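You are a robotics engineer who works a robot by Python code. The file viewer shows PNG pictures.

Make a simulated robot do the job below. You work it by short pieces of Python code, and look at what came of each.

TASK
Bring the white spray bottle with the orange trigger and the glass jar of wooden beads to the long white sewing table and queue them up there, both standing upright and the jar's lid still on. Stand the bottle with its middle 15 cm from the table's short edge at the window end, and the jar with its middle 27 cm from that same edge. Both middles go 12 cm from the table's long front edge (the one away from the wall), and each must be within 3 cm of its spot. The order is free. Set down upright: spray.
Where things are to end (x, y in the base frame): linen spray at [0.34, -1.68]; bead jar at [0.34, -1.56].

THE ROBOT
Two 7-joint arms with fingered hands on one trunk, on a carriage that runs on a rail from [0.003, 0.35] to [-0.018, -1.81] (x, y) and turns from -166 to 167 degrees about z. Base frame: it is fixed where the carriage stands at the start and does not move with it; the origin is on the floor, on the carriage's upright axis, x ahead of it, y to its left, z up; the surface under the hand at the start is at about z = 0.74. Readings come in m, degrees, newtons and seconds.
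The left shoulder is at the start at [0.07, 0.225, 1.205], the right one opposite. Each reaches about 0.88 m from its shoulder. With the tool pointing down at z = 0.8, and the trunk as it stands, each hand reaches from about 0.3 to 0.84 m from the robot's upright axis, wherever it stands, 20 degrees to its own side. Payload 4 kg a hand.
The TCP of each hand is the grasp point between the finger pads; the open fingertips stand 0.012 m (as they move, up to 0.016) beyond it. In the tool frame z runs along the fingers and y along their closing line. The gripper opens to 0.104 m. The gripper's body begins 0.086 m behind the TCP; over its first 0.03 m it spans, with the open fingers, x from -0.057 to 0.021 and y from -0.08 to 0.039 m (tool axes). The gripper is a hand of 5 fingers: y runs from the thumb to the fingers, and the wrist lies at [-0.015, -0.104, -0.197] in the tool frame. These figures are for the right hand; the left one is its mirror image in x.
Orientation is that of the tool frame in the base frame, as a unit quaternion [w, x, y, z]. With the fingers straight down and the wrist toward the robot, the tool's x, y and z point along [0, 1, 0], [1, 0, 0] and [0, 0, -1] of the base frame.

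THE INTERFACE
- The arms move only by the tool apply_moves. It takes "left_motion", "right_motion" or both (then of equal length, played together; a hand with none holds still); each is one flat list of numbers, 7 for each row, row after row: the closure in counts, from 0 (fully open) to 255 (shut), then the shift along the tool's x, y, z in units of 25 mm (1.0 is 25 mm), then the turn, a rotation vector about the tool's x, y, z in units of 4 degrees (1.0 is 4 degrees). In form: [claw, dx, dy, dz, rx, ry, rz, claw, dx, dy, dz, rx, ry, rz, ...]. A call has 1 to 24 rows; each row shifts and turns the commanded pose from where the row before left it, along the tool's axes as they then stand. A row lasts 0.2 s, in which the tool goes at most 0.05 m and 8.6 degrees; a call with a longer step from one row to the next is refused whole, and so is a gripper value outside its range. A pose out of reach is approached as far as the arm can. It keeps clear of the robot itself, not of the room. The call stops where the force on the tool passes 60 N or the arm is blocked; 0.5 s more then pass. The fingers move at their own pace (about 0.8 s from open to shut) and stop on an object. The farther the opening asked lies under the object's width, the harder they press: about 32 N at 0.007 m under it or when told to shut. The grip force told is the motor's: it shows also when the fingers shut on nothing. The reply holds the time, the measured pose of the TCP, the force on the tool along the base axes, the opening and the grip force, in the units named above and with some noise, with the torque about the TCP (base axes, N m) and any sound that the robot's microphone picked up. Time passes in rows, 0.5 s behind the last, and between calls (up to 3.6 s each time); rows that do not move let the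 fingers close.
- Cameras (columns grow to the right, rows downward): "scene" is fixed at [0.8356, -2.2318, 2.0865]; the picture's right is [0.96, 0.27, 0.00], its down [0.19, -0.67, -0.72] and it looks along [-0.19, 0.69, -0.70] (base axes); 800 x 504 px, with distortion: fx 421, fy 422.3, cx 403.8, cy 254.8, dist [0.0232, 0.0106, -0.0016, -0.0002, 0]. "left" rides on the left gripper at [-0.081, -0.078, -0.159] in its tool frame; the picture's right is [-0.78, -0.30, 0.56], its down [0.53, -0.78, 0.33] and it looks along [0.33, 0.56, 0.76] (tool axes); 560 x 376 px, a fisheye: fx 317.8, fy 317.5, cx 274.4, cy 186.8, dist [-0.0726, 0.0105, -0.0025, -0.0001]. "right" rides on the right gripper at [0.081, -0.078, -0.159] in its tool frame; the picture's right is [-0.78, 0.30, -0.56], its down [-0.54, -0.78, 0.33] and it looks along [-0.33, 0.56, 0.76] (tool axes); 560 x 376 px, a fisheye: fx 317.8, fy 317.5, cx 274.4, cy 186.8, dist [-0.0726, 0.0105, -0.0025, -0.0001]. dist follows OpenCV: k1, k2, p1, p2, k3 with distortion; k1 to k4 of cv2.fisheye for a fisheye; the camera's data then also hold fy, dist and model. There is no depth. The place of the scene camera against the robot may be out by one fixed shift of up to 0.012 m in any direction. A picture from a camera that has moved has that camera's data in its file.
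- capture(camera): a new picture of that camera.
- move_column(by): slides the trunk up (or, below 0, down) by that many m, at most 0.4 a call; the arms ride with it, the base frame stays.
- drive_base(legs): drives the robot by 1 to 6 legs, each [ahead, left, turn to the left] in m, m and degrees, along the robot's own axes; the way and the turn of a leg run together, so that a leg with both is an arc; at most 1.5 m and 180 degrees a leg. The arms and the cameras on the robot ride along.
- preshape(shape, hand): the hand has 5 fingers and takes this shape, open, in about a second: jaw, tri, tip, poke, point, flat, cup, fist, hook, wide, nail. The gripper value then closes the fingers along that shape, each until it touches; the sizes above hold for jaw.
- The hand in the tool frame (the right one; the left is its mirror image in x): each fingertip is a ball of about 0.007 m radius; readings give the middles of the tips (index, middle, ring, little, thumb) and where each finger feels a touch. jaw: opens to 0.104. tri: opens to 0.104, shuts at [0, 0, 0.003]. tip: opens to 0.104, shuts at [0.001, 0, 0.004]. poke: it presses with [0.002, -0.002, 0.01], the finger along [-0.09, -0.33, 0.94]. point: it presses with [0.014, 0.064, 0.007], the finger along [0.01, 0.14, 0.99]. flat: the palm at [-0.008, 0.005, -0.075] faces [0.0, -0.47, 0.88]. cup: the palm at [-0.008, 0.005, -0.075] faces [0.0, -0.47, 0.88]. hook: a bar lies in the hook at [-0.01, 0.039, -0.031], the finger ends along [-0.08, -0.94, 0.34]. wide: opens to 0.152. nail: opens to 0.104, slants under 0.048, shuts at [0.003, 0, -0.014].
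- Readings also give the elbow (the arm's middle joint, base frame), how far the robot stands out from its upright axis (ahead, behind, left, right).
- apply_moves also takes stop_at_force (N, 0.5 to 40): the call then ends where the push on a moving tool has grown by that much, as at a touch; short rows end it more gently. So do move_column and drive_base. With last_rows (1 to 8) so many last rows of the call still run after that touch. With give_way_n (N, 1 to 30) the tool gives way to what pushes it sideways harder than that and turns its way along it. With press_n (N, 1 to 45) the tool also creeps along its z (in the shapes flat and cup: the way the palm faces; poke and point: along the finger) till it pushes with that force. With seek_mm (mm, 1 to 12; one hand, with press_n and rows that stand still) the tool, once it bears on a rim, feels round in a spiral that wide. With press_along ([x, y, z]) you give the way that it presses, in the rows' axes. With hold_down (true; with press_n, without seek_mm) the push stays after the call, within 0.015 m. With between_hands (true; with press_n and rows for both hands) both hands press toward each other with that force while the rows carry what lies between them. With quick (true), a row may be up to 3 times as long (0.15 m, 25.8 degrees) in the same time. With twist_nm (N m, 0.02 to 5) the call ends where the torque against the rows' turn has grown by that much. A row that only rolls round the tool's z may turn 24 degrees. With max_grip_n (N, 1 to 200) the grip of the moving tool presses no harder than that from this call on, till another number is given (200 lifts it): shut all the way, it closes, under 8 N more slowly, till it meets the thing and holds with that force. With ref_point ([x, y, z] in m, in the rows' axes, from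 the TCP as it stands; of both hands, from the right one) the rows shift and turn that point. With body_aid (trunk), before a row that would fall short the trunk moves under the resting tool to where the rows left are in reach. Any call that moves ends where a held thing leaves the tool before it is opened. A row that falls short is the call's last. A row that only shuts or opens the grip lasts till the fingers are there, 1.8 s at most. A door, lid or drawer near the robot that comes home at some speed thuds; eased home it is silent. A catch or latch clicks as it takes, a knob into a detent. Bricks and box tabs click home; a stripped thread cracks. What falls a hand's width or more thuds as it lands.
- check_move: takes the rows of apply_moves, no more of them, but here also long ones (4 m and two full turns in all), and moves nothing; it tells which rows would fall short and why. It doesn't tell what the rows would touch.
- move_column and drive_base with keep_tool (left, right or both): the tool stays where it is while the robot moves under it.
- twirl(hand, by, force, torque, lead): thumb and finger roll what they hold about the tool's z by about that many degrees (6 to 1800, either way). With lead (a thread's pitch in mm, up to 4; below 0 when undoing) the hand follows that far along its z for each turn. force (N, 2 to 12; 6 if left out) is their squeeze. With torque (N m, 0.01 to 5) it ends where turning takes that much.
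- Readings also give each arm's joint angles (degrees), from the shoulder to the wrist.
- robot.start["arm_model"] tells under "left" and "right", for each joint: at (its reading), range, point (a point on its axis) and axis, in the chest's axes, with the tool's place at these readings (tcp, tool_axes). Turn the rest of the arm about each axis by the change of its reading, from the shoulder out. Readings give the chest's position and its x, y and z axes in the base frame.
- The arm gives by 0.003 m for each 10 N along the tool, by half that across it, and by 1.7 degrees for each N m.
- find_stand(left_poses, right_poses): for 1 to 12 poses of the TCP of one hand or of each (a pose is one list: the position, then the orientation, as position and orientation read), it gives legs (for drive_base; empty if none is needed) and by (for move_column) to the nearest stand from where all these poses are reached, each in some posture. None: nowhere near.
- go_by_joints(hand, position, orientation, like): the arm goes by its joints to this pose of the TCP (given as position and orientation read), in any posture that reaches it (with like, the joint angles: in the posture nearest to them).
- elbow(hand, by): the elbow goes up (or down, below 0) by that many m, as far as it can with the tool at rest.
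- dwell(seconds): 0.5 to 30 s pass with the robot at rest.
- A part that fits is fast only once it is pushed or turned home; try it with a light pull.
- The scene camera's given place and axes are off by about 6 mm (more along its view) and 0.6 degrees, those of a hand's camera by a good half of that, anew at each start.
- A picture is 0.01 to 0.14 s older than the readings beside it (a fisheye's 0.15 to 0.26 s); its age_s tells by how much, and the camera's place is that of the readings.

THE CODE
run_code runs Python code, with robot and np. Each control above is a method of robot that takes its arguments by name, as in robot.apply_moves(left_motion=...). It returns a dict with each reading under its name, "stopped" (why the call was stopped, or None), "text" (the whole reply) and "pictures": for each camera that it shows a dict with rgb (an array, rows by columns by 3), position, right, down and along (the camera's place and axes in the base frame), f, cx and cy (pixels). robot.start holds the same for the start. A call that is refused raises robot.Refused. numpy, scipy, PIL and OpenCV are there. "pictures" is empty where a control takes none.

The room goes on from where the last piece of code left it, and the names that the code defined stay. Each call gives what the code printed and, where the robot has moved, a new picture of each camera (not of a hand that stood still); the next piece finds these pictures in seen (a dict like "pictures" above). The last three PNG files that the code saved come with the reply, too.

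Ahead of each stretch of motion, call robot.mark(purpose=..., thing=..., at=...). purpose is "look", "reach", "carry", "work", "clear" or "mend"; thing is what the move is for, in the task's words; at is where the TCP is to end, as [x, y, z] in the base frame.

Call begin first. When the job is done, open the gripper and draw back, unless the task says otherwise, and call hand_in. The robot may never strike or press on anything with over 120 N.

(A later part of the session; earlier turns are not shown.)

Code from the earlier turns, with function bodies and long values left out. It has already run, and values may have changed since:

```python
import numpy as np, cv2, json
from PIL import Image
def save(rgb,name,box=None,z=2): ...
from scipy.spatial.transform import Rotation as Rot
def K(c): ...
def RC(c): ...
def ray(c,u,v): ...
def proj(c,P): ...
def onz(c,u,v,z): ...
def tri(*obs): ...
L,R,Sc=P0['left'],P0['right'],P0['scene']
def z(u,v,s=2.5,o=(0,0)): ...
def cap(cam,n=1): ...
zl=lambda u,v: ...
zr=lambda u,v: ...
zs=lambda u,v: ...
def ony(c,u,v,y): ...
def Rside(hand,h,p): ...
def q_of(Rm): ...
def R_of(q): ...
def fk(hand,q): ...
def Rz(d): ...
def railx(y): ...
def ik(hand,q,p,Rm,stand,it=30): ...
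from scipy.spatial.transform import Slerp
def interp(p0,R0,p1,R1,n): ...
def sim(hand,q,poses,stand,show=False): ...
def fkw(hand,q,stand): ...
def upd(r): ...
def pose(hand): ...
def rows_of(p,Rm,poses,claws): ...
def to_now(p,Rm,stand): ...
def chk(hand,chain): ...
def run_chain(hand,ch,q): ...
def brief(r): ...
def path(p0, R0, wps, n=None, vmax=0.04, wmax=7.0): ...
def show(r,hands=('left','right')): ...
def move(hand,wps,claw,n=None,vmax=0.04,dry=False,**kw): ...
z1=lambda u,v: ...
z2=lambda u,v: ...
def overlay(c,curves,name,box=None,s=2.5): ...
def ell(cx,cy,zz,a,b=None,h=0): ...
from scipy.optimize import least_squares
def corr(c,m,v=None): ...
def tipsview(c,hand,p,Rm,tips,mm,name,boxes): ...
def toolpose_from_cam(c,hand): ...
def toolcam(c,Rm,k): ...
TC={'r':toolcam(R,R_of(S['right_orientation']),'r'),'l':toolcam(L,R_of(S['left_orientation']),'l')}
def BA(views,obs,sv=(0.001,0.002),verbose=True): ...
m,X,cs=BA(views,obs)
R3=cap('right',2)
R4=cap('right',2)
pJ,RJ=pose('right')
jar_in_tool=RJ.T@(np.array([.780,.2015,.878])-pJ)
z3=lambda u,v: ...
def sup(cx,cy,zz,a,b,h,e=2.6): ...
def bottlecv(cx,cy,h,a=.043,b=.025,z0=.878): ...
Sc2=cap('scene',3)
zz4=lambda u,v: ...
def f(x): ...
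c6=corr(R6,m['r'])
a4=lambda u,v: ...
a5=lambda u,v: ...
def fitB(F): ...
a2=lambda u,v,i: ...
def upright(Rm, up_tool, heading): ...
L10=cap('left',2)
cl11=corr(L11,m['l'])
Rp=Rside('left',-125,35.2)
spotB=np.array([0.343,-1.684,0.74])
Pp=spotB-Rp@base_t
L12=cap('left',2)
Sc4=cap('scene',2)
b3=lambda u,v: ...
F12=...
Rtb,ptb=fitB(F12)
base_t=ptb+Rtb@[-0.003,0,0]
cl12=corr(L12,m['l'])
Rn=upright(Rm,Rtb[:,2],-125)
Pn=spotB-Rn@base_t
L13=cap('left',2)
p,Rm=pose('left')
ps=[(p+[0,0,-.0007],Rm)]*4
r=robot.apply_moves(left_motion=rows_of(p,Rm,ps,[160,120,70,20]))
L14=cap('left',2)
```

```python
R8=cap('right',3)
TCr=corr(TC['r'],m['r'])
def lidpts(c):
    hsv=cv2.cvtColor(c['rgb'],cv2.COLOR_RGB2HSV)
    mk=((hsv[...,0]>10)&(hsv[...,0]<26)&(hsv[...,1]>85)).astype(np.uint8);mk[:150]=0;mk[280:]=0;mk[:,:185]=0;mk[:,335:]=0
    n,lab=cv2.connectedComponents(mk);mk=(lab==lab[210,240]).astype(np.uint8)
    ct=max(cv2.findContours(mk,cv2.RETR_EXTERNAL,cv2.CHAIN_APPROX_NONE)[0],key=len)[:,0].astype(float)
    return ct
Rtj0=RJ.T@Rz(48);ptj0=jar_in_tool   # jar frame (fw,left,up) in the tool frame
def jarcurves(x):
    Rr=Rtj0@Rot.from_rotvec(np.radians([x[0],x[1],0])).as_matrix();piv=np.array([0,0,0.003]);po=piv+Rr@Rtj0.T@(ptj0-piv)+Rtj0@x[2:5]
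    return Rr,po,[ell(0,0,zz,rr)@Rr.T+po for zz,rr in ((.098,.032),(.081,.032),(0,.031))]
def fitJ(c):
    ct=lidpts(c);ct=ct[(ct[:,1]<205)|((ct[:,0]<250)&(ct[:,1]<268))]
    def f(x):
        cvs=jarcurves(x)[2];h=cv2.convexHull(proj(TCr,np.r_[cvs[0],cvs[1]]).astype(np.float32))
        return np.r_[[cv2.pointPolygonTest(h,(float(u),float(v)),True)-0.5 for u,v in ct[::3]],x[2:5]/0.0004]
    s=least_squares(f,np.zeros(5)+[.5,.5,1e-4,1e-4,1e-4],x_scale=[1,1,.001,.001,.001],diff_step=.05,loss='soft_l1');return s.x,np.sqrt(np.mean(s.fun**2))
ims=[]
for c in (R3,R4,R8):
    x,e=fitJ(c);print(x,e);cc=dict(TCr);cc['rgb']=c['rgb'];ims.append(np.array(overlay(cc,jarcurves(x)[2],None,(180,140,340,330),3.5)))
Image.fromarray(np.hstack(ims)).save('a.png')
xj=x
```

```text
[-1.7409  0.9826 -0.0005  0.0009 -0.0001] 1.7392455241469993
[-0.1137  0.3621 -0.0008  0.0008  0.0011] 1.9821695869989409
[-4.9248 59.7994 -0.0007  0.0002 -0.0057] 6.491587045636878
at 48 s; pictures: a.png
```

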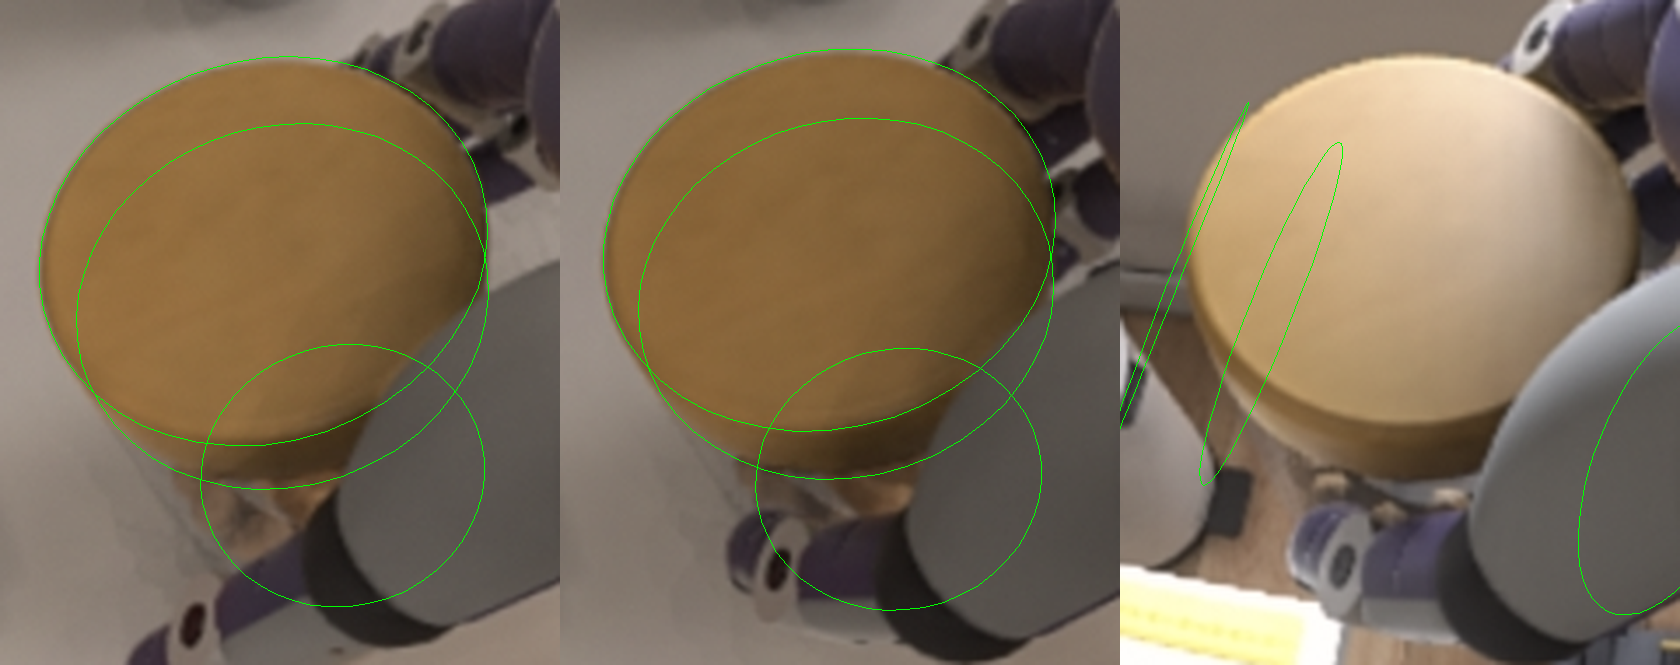

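```python
g=lambda u,v,i:z(u-560*i,v,3.5,(180,140))
top8=[g(*p,2) for p in [(1190,230),(1215,152),(1290,86),(1420,54),(1520,76),(1600,137),(1636,215),(1420,423),(1310,400),(1230,335),(1500,403)]]
bot8=[g(*p,2) for p in [(1420,480),(1330,466),(1260,427),(1465,476)]]
top4=[g(*p,1) for p in [(603,262),(640,155),(730,80),(850,52),(940,68),(1020,130),(1050,200),(800,432),(700,410),(630,345),(910,410)]]
bot4=[g(*p,1) for p in [(820,478),(740,464),(680,428),(890,468)]]
def fitJ2(top,bot,w=0.002):
    def dist(cv,pts):
        h=cv2.convexHull(proj(TCr,cv).astype(np.float32));return [cv2.pointPolygonTest(h,(float(u),float(v)),True) for u,v in pts]
    def f(x):
        cvs=jarcurves(x)[2];return np.r_[dist(cvs[0],top),dist(cvs[1],bot),x[2:5]/w]
    def jac(x):
        st=np.array([.2,.2,2e-4,2e-4,2e-4]);return np.array([(f(x+np.eye(5)[i]*st[i])-f(x-np.eye(5)[i]*st[i]))/2/st[i] for i in range(5)]).T
    s=least_squares(f,np.zeros(5),jac=jac,x_scale=[1,1,.001,.001,.001]);return s.x,np.sqrt(np.mean(s.fun**2))
ims=[]
for c,t_,b_ in ((R4,top4,bot4),(R8,top8,bot8)):
    print(fitJ2(t_,b_,0.0005));x,e=fitJ2(t_,b_);print(x,e);cc=dict(TCr);cc['rgb']=c['rgb'];ims.append(np.array(overlay(cc,jarcurves(x)[2],None,(180,140,340,330),4)))
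xj=x;Image.fromarray(np.hstack(ims)).save('a.png')
p,Rm=pose('right');Sc5=cap('scene',3)
ims=[]
for xx in (np.zeros(5),xj):
    cvs=[c_@Rm.T+p for c_ in jarcurves(xx)[2]]
    ims.append(np.array(overlay(Sc5,cvs,None,(145,315,220,390),8)));ims.append(np.array(overlay(cl11,cvs,None,(510,235,560,310),8)))
Image.fromarray(np.hstack(ims)).save('b.png')
```

```text
(array([-0.5124,  0.3914, -0.    ,  0.0002, -0.    ]), np.float64(0.5233915042885798))
[-0.012   0.3547 -0.0001  0.0007  0.0002] 0.49076955055954025
(array([ 3.2164, -5.0297,  0.0004,  0.001 , -0.0004]), np.float64(1.2583920468697263))
[ 5.2113 -6.6597  0.0011  0.0029  0.0006] 0.9668815109588484
at 48 s; pictures: a.png, b.png
```

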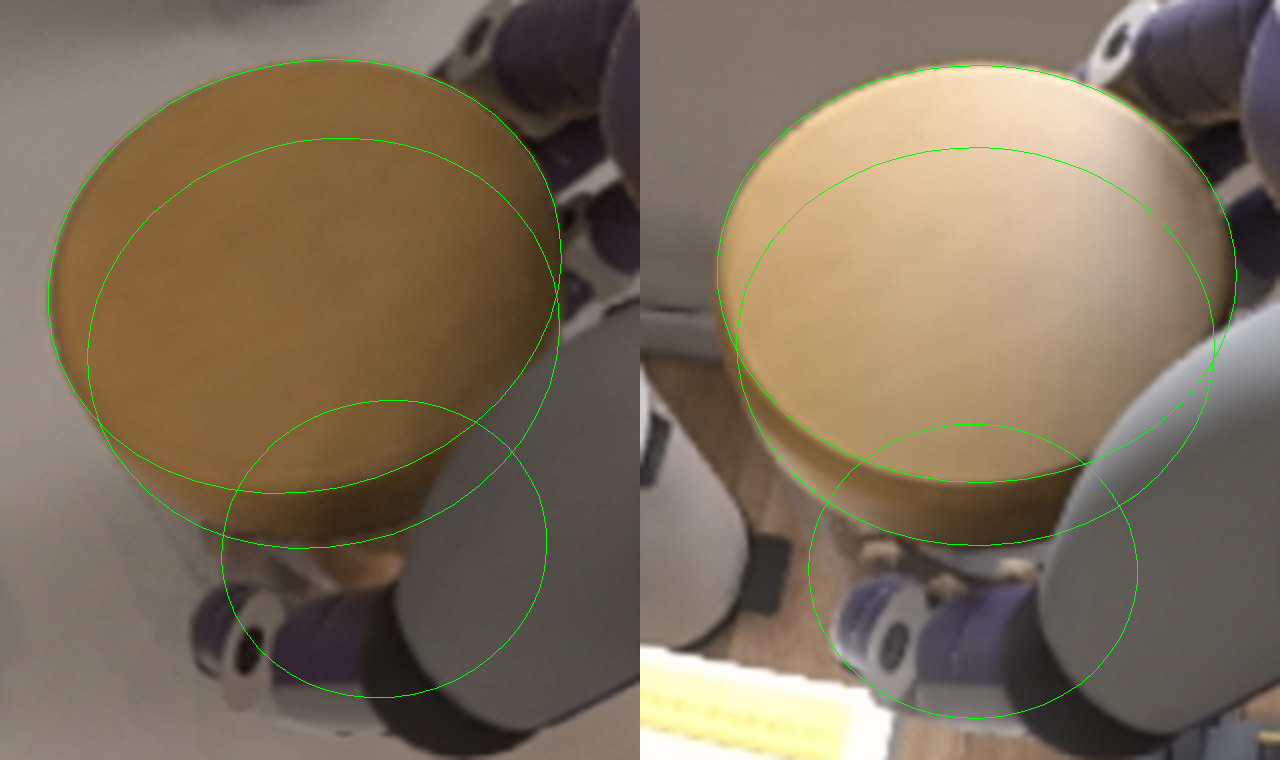

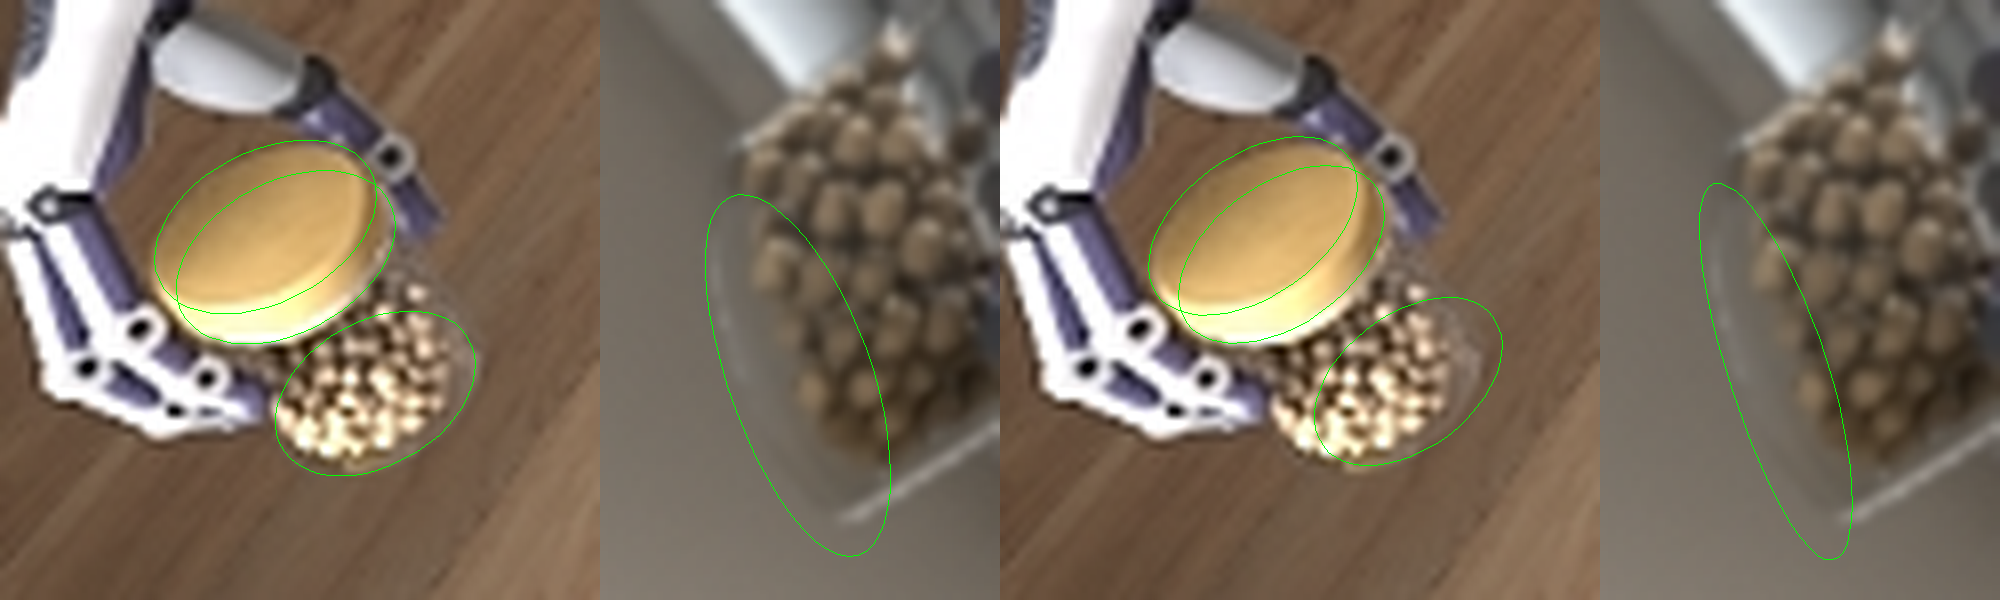

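```python
Rtj,ptj,_=jarcurves(np.array([3.0,-5.0,0.0004,0.001,-0.0004]))
pR,RR=pose('right');Rjn=upright(RR,Rtj[:,2],-12)
spotJ=np.array([0.343,-1.564,0.74]);Pj=spotJ-Rjn@ptj;print(Pj)
pL,RL=pose('left');bk=np.array([np.cos(np.radians(55)),np.sin(np.radians(55)),0])
n=18
psL=path(pL,RL,[(pL+0.11*bk+[0,0,.05],RL),([0.53,-1.42,1.02],Rside('left',-115,38))],14);psL+=[psL[-1]]*(n-14)
psR=path(pR,RR,[([0.225,-1.61,1.0],upright(RR,Rtj[:,2],-12)),(Pj+[-.035,0.002,.08],Rjn),(Pj+[0,0,.014],Rjn)],n)
rl=rows_of(pL,RL,psL,20);rr=rows_of(pR,RR,psR,255)
for a,b in list(zip(psL,psR))[::2]: print(a[0],b[0],np.linalg.norm(a[0]-b[0]).round(3))
t=robot.check_move(left_motion=rl,right_motion=rr)['text'];print(t)
if t.startswith('every row'):
    robot.mark(purpose='carry',thing='glass jar of wooden beads',at=Pj.tolist())
    r=robot.apply_moves(left_motion=rl,right_motion=rr);show(r)
    R9=cap('right',2);L15=cap('left',2);Sc6=cap('scene',2)
    overlay(Sc6,[ell(*spotB,.03),ell(*spotJ,.03)],'a.png',(230,290,430,480),5)
    overlay(R9,[],'c.png',None,2.5)
```

```text
[ 0.3442 -1.5648  0.7944]
[ 0.3436 -1.68    0.8071] [ 0.1271 -1.7859  1.1386] 0.41
[ 0.3707 -1.641   0.8268] [ 0.1403 -1.7489  1.1206] 0.389
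[ 0.406  -1.591   0.8579] [ 0.1644 -1.6945  1.087 ] 0.349
[ 0.4399 -1.5436  0.8937] [ 0.1917 -1.6485  1.0481] 0.311
[ 0.4728 -1.498   0.9339] [ 0.221  -1.6137  1.0058] 0.286
[ 0.5044 -1.4546  0.9786] [ 0.2544 -1.5863  0.958 ] 0.283
[ 0.5265 -1.4247  1.0141] [ 0.291  -1.5662  0.9038] 0.296
[ 0.53 -1.42  1.02] [ 0.3235 -1.5629  0.8489] 0.304
[ 0.53 -1.42  1.02] [ 0.3412 -1.5643  0.8144] 0.314
every row is in reach
left fingertips at the last pose, as now bent (base frame): [[0.579, -1.449, 1.021], [0.584, -1.44, 1.007], [0.59, -1.429, 0.997], [0.598, -1.406, 0.995], [0.481, -1.399, 1.017]]
right fingertips at the last pose, as now bent (base frame): [[0.346, -1.6, 0.811], [0.332, -1.6, 0.801], [0.317, -1.593, 0.793], [0.299, -1.591, 0.795], [0.35, -1.528, 0.804]]
stopped: None t 52.7
left_position: [0.5321, -1.4197, 1.0204]
left_orientation: [0.234, 0.759, 0.48, -0.371]
left_ft_force: [0.1, 0.5, 0.7]
left_ft_torque: [0.03, 0.02, -0.02]
left_gripper_width: 0.0967
left_grip_force: 0.1
left_fingertips: [[-0.0057, 0.0551, 0.0039], [0.0115, 0.0555, 0.0042], [0.0272, 0.0563, -0.0007], [0.0427, 0.0552, -0.0182], [0.0009, -0.0542, 0.0038]]
left_joint angles: [15.3, 67.4, -37.3, 115.5, 33.4, -24.9, 97.1]
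left_elbow: [0.4638, -0.9108, 1.1823]
right_position: [0.3416, -1.5626, 0.8096]
right_orientation: [0.047, 0.946, -0.058, 0.315]
right_ft_force: [0.0, 0.0, -2.4]
right_ft_torque: [0.0, 0.0, -0.01]
right_gripper_width: 0.0546
right_grip_force: 17.9
right_fingertips: [[0.0049, 0.036, 0.0044], [-0.0112, 0.0368, 0.0036], [-0.0274, 0.0315, 0.0], [-0.0423, 0.0331, -0.0121], [-0.0007, -0.0356, 0.0026]]
right_touch: [[0.0047, 0.033, 0.0027], [-0.0101, 0.0333, 0.0038], [-0.0251, 0.0273, 0.0023], -, [-0.0007, -0.0303, 0.0018]]
right_joint angles: [66.2, 3.1, -131.3, 85.9, -164.0, 82.9, 5.5]
right_elbow: [0.0796, -1.619, 1.1682]
left joints allow a turn about the tool's z of: [360.0, -130.0]
right joints allow a turn about the tool's z of: [290.0, -10.0]
trunk travel left (down, up): [-0.81, 0.13]
robot x, y, heading: [-0.0117, -1.1852, -46.8]
stands out: [0.696, 1.36, 1.305, 0.672]
chest position: [-0.0117, -1.1887, 1.316]
at 53 s; pictures: scene, right, left, a.png, c.png
```

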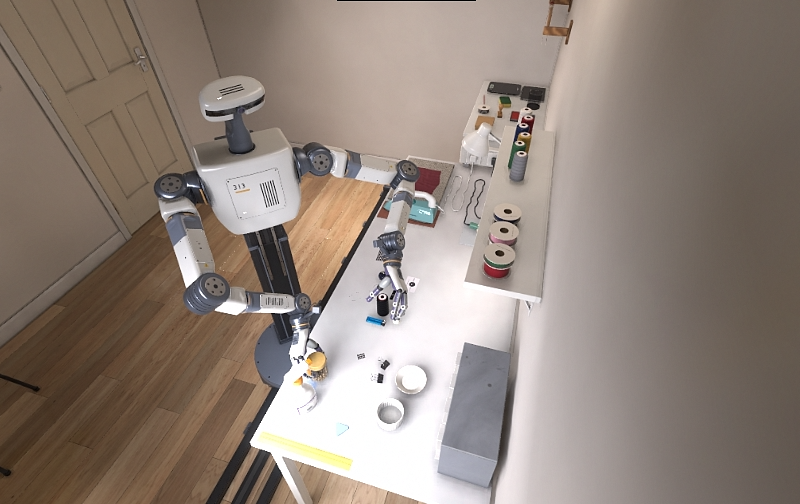

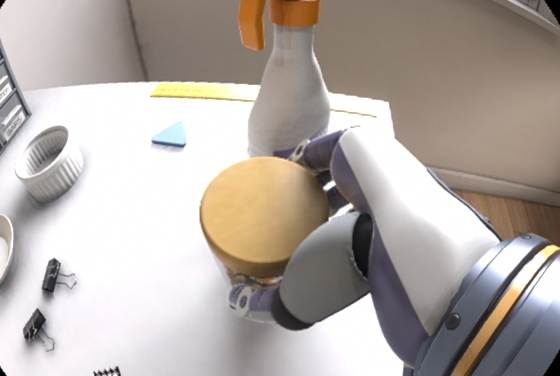

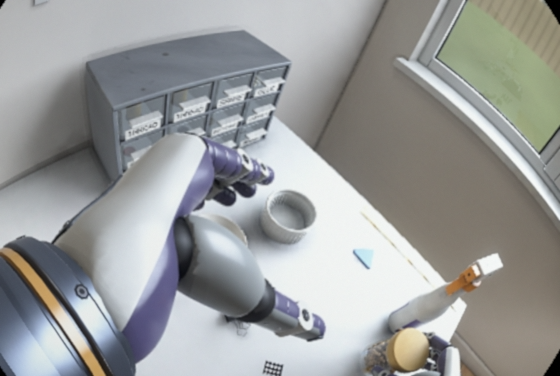

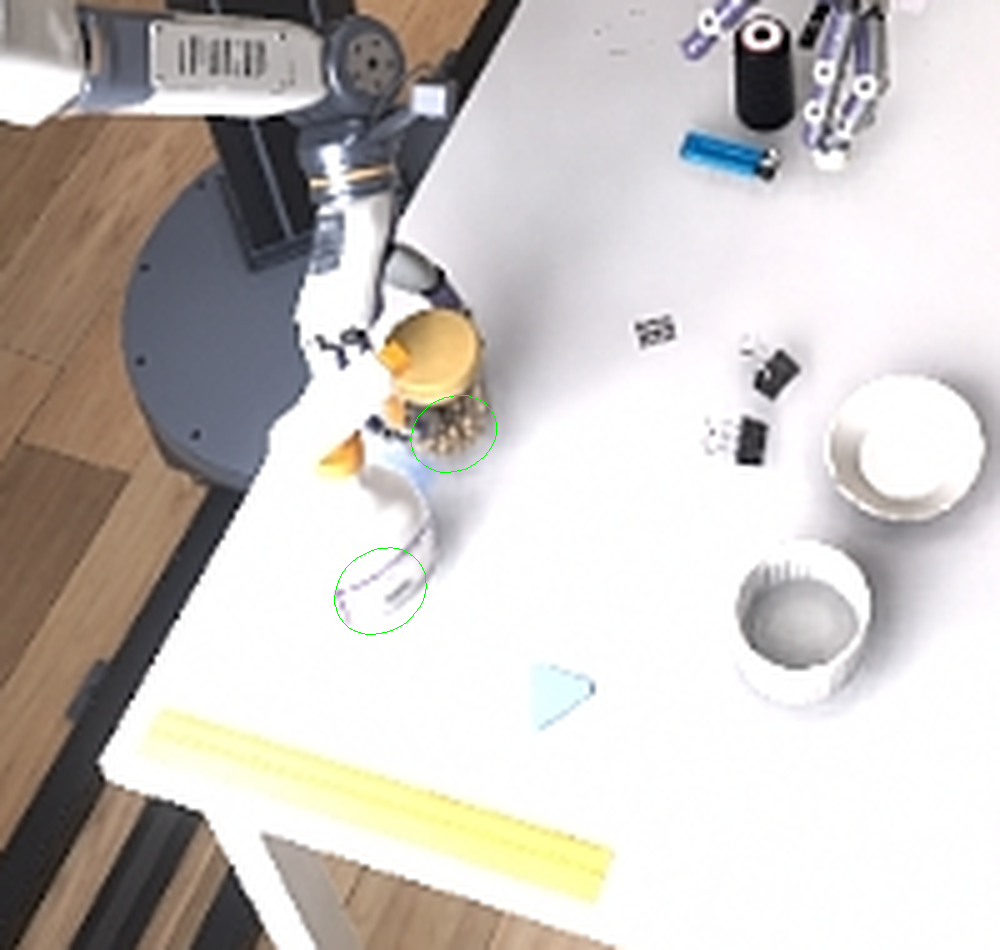

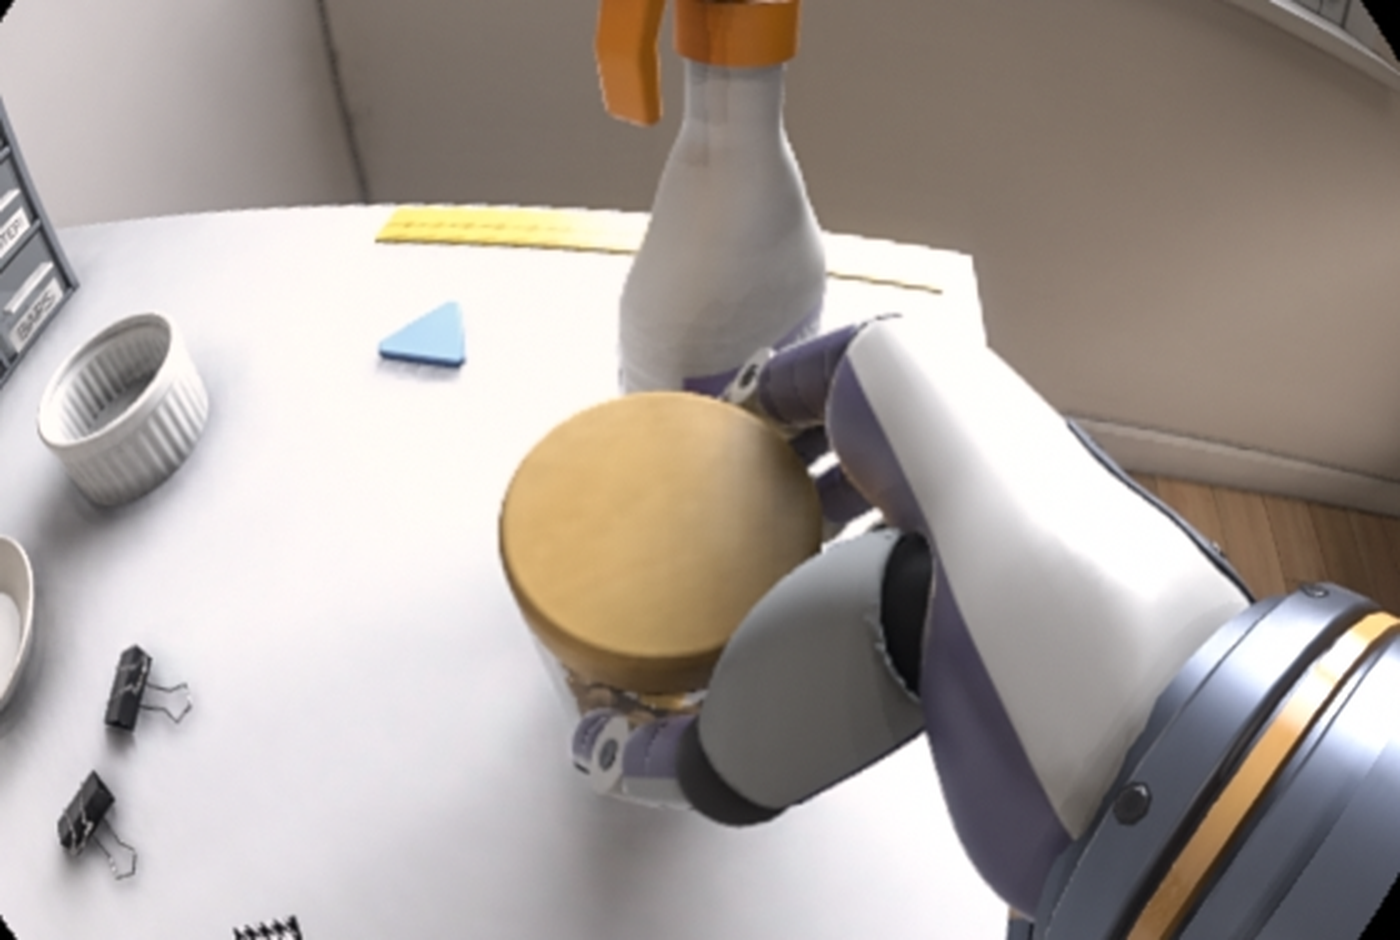

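```python
p,Rm=pose('right')
ps=[(p+(Pj+[0,0,.009]-p)*t,Rm) for t in (.5,1)]+[(Pj+[0,0,zz],Rm) for zz in np.arange(.0072,-.009,-.0018)]
rows=rows_of(p,Rm,ps,255);t=robot.check_move(right_motion=rows)['text'].split('\n')[0];print(t)
if t.startswith('every'):
    r=robot.apply_moves(right_motion=rows,stop_at_force=3.0);show(r,('right',))
    R10=cap('right',2);L16=cap('left',2)
    overlay(corr(L16,m['l']),[ell(.343,-1.564,zz,rr) for zz,rr in ((.74,.031),(.838,.032))],'b.png',(340,240,520,376),6)
```

```text
every row is in reach
stopped: stopped in row 10 (right hand): the force on the tool changed by as much as was asked; the commanded pose now lies on the row's line, as far along as the tool got t 55.1
right_position: [0.3467, -1.5664, 0.7932]
right_orientation: [0.047, 0.947, -0.058, 0.314]
right_ft_force: [-1.6, 0.0, -2.7]
right_ft_torque: [0.05, 0.05, -0.02]
right_gripper_width: 0.0546
right_grip_force: 17.9
right_fingertips: [[0.0049, 0.036, 0.0044], [-0.0112, 0.0368, 0.0036], [-0.0274, 0.0315, 0.0], [-0.0423, 0.0331, -0.0121], [-0.0007, -0.0356, 0.0026]]
right_touch: [[0.005, 0.033, 0.0032], [-0.0102, 0.0333, 0.0037], [-0.0247, 0.0274, 0.0019], -, [-0.0011, -0.0312, 0.0023]]
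right_joint angles: [65.1, 1.6, -132.7, 82.1, -163.7, 80.6, 6.3]
right_elbow: [0.0827, -1.6093, 1.1599]
right joints allow a turn about the tool's z of: [360.0, -10.0]
trunk travel left (down, up): [-0.81, 0.13]
robot x, y, heading: [-0.0117, -1.1852, -46.8]
stands out: [0.696, 1.36, 1.305, 0.672]
chest position: [-0.0109, -1.1884, 1.316]
stopped in row 10 (right hand): the force on the tool changed by as much as was asked; the commanded pose now lies on the row's line, as far along as the tool got
at 55 s; pictures: scene, right, b.png
```

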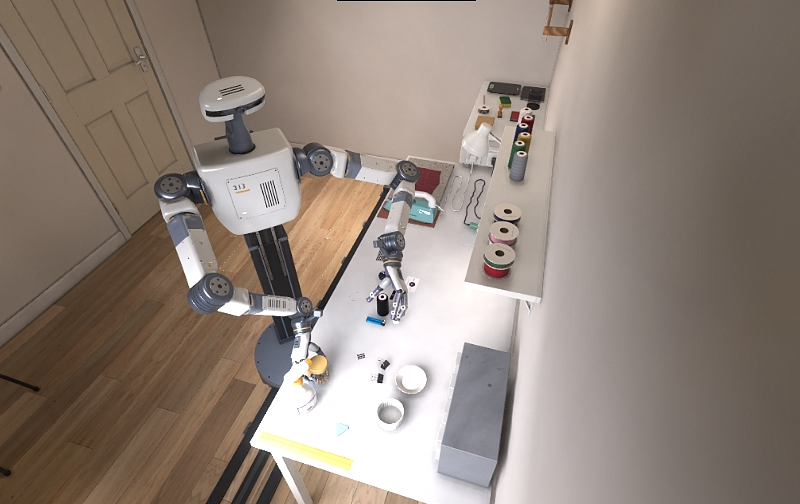

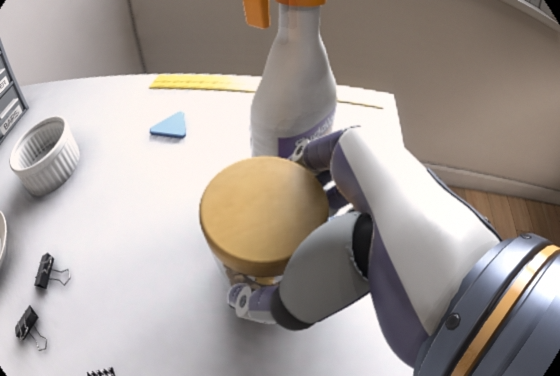

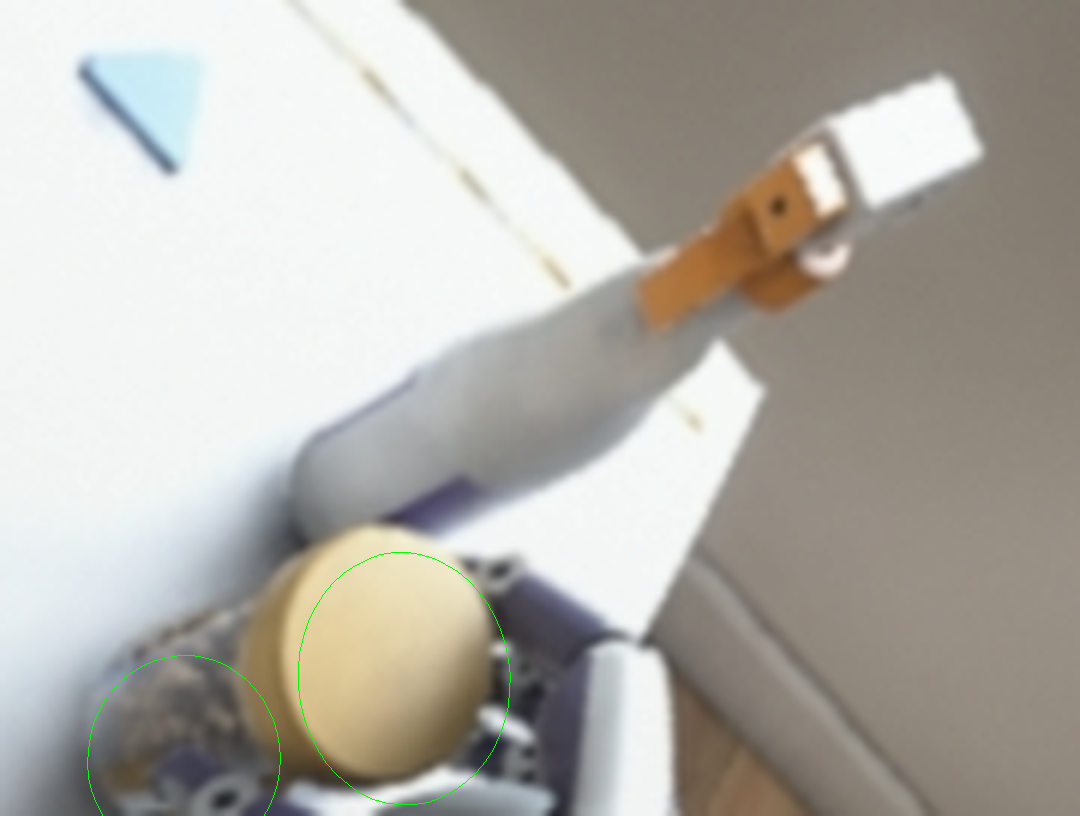

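```python
p,Rm=pose('right')
robot.mark(purpose='clear',thing='glass jar of wooden beads',at=[0.25,-1.545,0.96])
ps=[(p+[0,0,-.001],Rm)]*5
r=robot.apply_moves(right_motion=rows_of(p,Rm,ps,[255,125,100,70,40]));show(r,('right',))
R11=cap('right',2);overlay(R11,[],'c.png',(120,0,420,376),3)
```

```text
stopped: None t 57.1
right_position: [0.3472, -1.5652, 0.7921]
right_orientation: [0.047, 0.946, -0.058, 0.315]
right_ft_force: [-0.1, 0.3, 0.6]
right_mean force: [-0.34, -0.08, 0.33]
right_ft_torque: [-0.01, 0.04, 0.01]
right_gripper_width: 0.0872
right_grip_force: 0.0
right_fingertips: [[0.0052, 0.0513, 0.0037], [-0.0108, 0.0513, 0.0039], [-0.0273, 0.0514, 0.0], [-0.0424, 0.0506, -0.0163], [0.0004, -0.0524, 0.0031]]
right_joint angles: [64.9, 1.5, -132.8, 81.6, -163.8, 80.4, 6.4]
right_elbow: [0.0832, -1.6072, 1.1602]
right joints allow a turn about the tool's z of: [350.0, -10.0]
trunk travel left (down, up): [-0.81, 0.13]
robot x, y, heading: [-0.0117, -1.1852, -46.8]
stands out: [0.696, 1.36, 1.305, 0.672]
chest position: [-0.0112, -1.1883, 1.316]
at 57 s; pictures: scene, right, c.png
```

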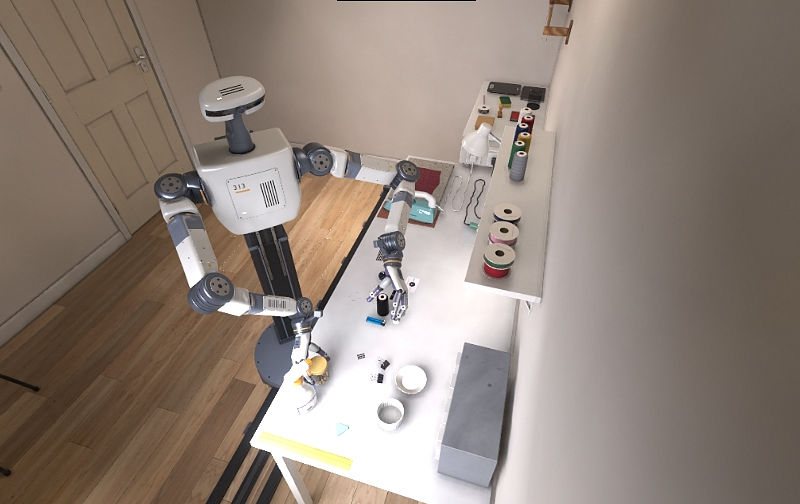

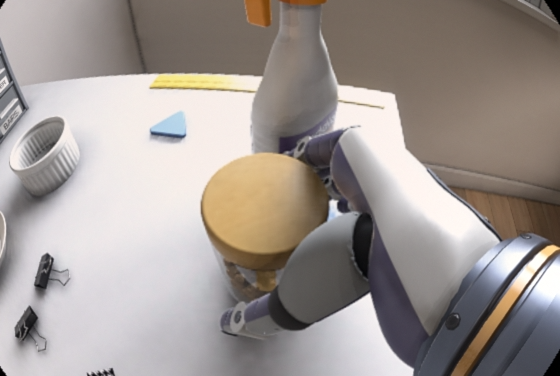

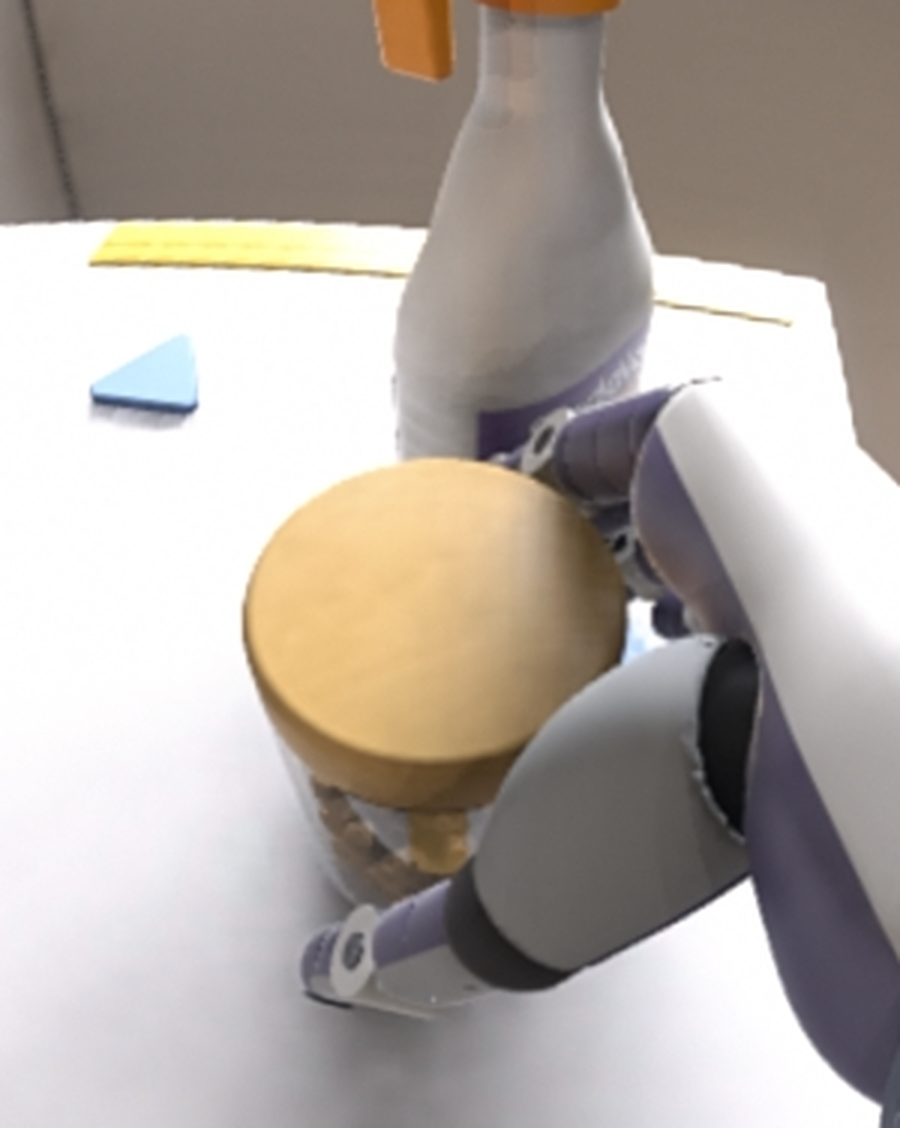

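```python
p,Rm=pose('right')
robot.mark(purpose='clear',thing='glass jar of wooden beads',at=[0.225,-1.555,0.96])
r=move('right',[(p-0.10*Rm[:,2],Rm),([0.225,-1.555,0.96],Rm)],[40]*6+[0]*3,n=9)
R12=cap('right',3);L17=cap('left',3);Sc7=cap('scene',3)
c12=corr(R12,m['r']);cl17=corr(L17,m['l'])
cv=[ell(.343,-1.564,zz,rr) for zz,rr in ((.74,.031),(.838,.032))]+bottlecv(.343,-1.684,-123,z0=.74)
overlay(c12,cv,'c.png',None,2.5)
overlay(cl17,cv,'b.png',(340,240,520,376),6)
overlay(Sc7,cv,'a.png',(230,290,430,480),5)
```

```text
9 rows: every row is in reach
stopped: None t 59.4
right_position: [0.2246, -1.5542, 0.9596]
right_orientation: [0.047, 0.946, -0.058, 0.315]
right_ft_force: [0.7, -0.3, 0.8]
right_ft_torque: [0.0, 0.01, 0.0]
right_gripper_width: 0.0981
right_grip_force: 0.0
right_fingertips: [[0.0057, 0.0581, 0.0027], [-0.0117, 0.0589, 0.0036], [-0.0278, 0.0598, 0.0001], [-0.0427, 0.054, -0.0179], [0.0004, -0.0595, 0.002]]
right_joint angles: [82.4, 18.3, -131.4, 129.1, -160.8, 103.9, 9.8]
right_elbow: [0.0275, -1.6928, 1.2581]
right joints allow a turn about the tool's z of: [300.0, -10.0]
trunk travel left (down, up): [-0.81, 0.13]
robot x, y, heading: [-0.0117, -1.1852, -46.8]
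stands out: [0.696, 1.36, 1.305, 0.672]
chest position: [-0.0111, -1.1882, 1.316]
at 61 s; pictures: scene, right, c.png, b.png, a.png
```

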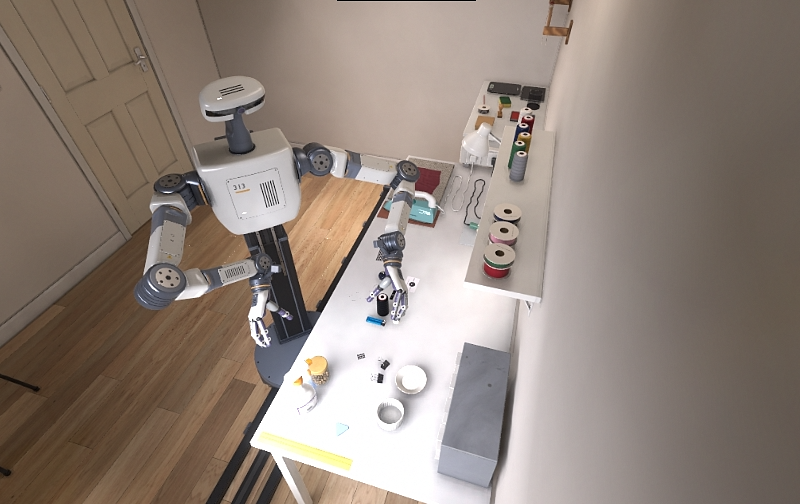

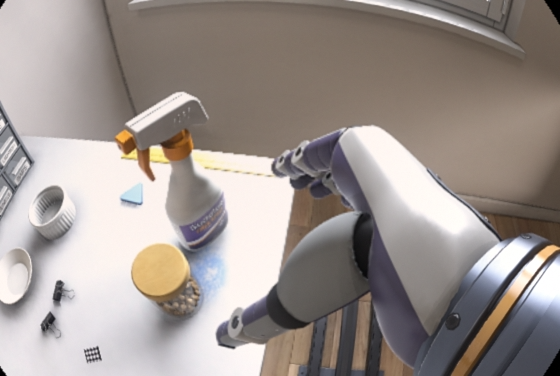

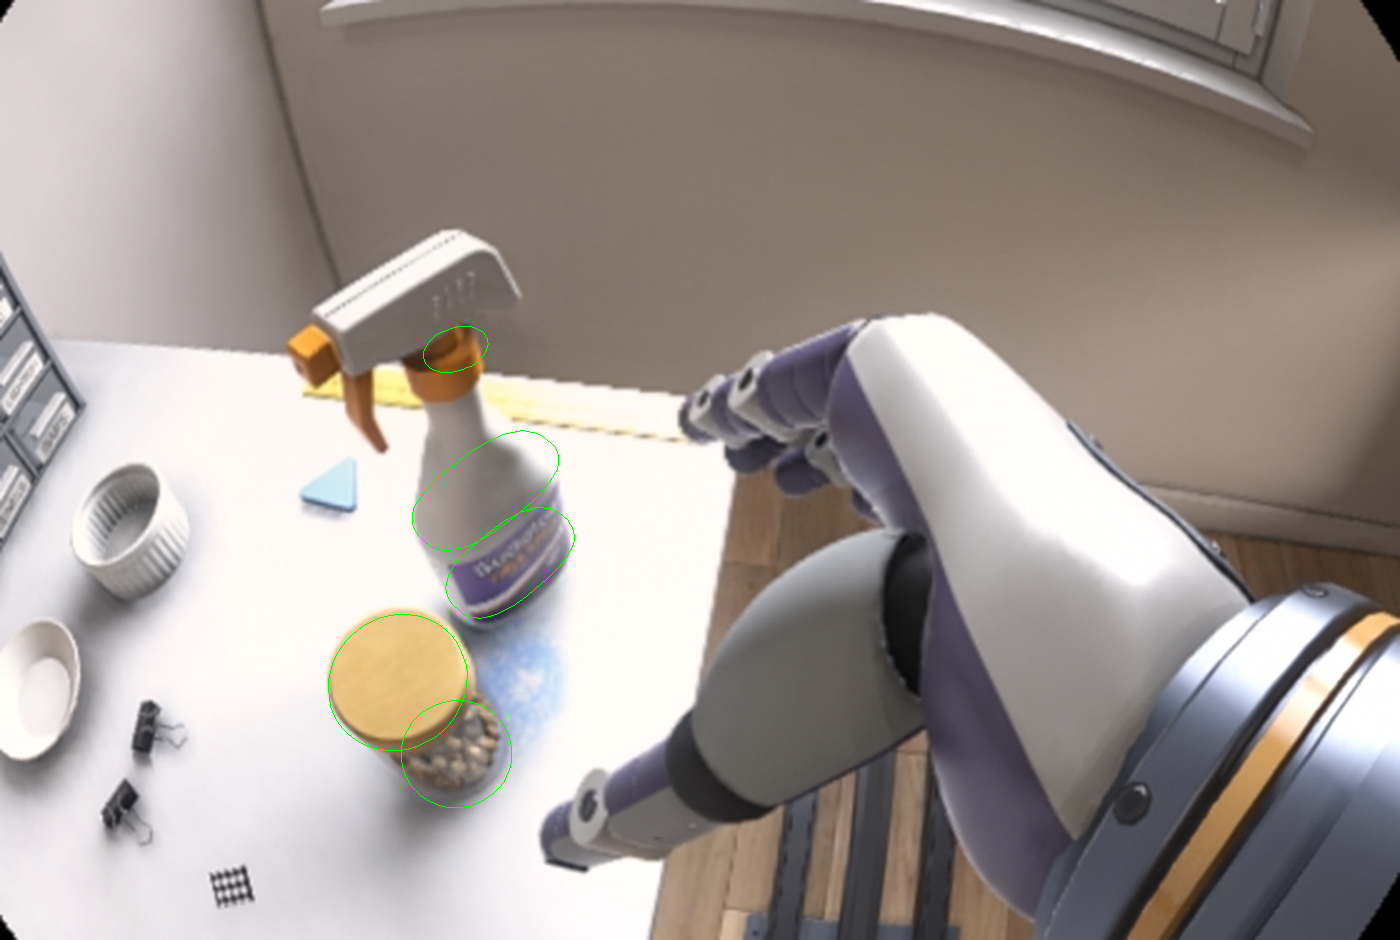

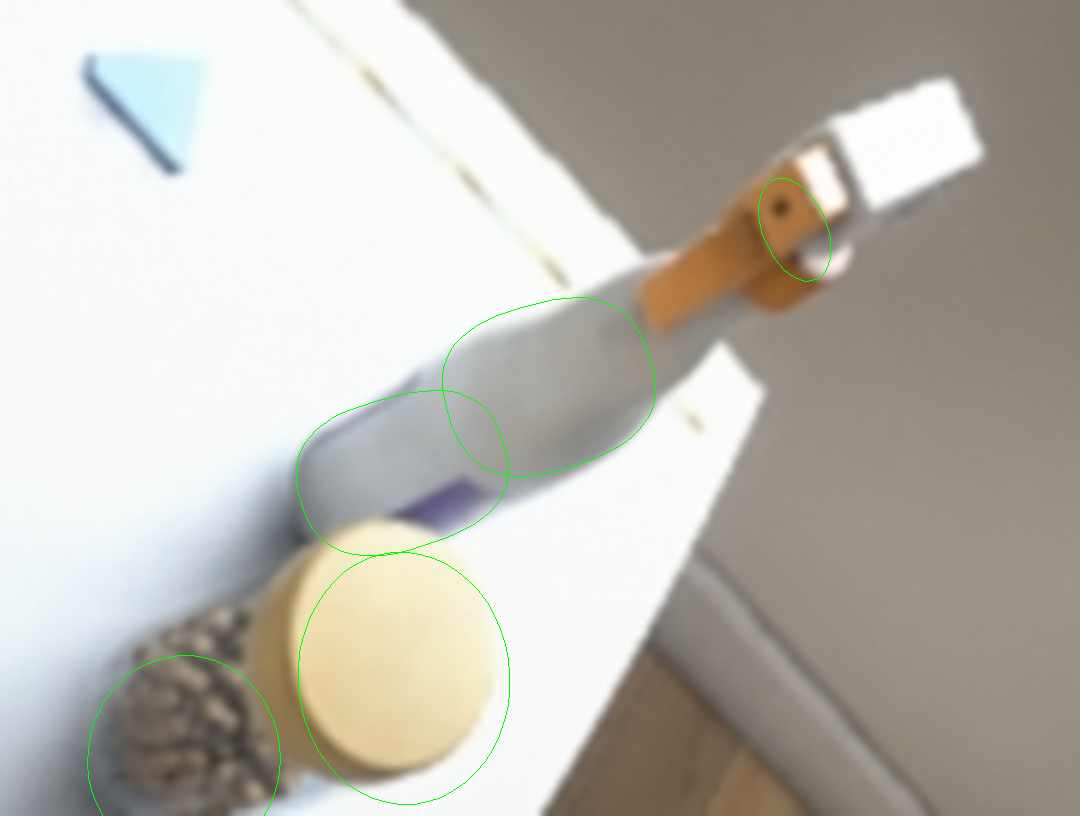

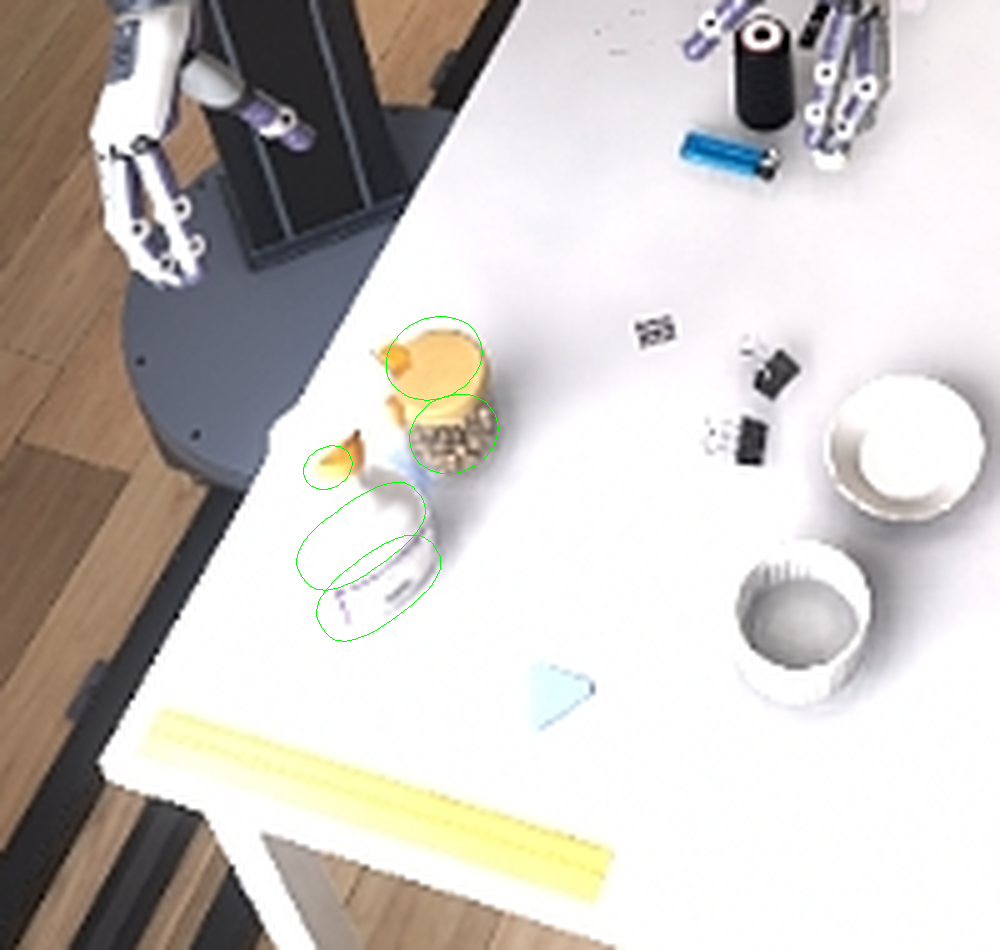

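```python
Pl,e=tri((c12,*z(400,673)),(cl17,*z(392,643,6,(340,240))),(Sc7,*z(437,366,5,(230,290))));print('jar lid',Pl,e)
Pn,e=tri((c12,*z(300,368)),(cl17,*z(781,207,6,(340,240))));print('nozzle',Pn,e)
Pc=onz(c12,*z(443,362),0.74+0.178);print('collar',Pc)
cor=onz(cl17,*z(766,391,6,(340,240)),.74);print('corner',cor)
print('jar from short/front edge',Pl[1]-cor[1],Pl[0]-cor[0]);print('bottle neck from short/front edge',Pc[1]-cor[1],Pc[0]-cor[0])
a=np.hstack([np.array(overlay(c,[],None,(330,70,570,480),2.6)) for c in (Sc,Sc7)]);Image.fromarray(a).save('a.png')
u=proj(corr(L10,m['l']),[0.323,-1.62,.74])[0];print(u)
def enh(c,u,r=14):
    a=c['rgb'][int(u[1])-r:int(u[1])+r,int(u[0])-r:int(u[0])+r].astype(float);return cv2.resize(np.clip((a-225)*8,0,255).astype(np.uint8),(400,400))
us=proj(Sc,[0.323,-1.62,.74])[0];ur=proj(c6,[0.323,-1.62,.74])[0];print(us,ur)
Image.fromarray(np.hstack([enh(Sc,us),enh(Sc2,us),enh(L10,u)])).save('b.png')
```

```text
jar lid [ 0.347  -1.5695  0.8335] [0.0026, 0.0036, 0.0024]
nozzle [ 0.3713 -1.6291  0.9528] [0.0005, 0.0005]
collar [ 0.3362 -1.6708  0.918 ]
corner [ 0.2259 -1.8356  0.74  ]
jar from short/front edge 0.266075509429323 0.12112142123380315
bottle neck from short/front edge 0.1647914474408947 0.11026633409813852
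[450.0648 123.7881]
[308.4077 389.0359] [292.1841   1.6932]
at 61 s; pictures: a.png, b.png
```

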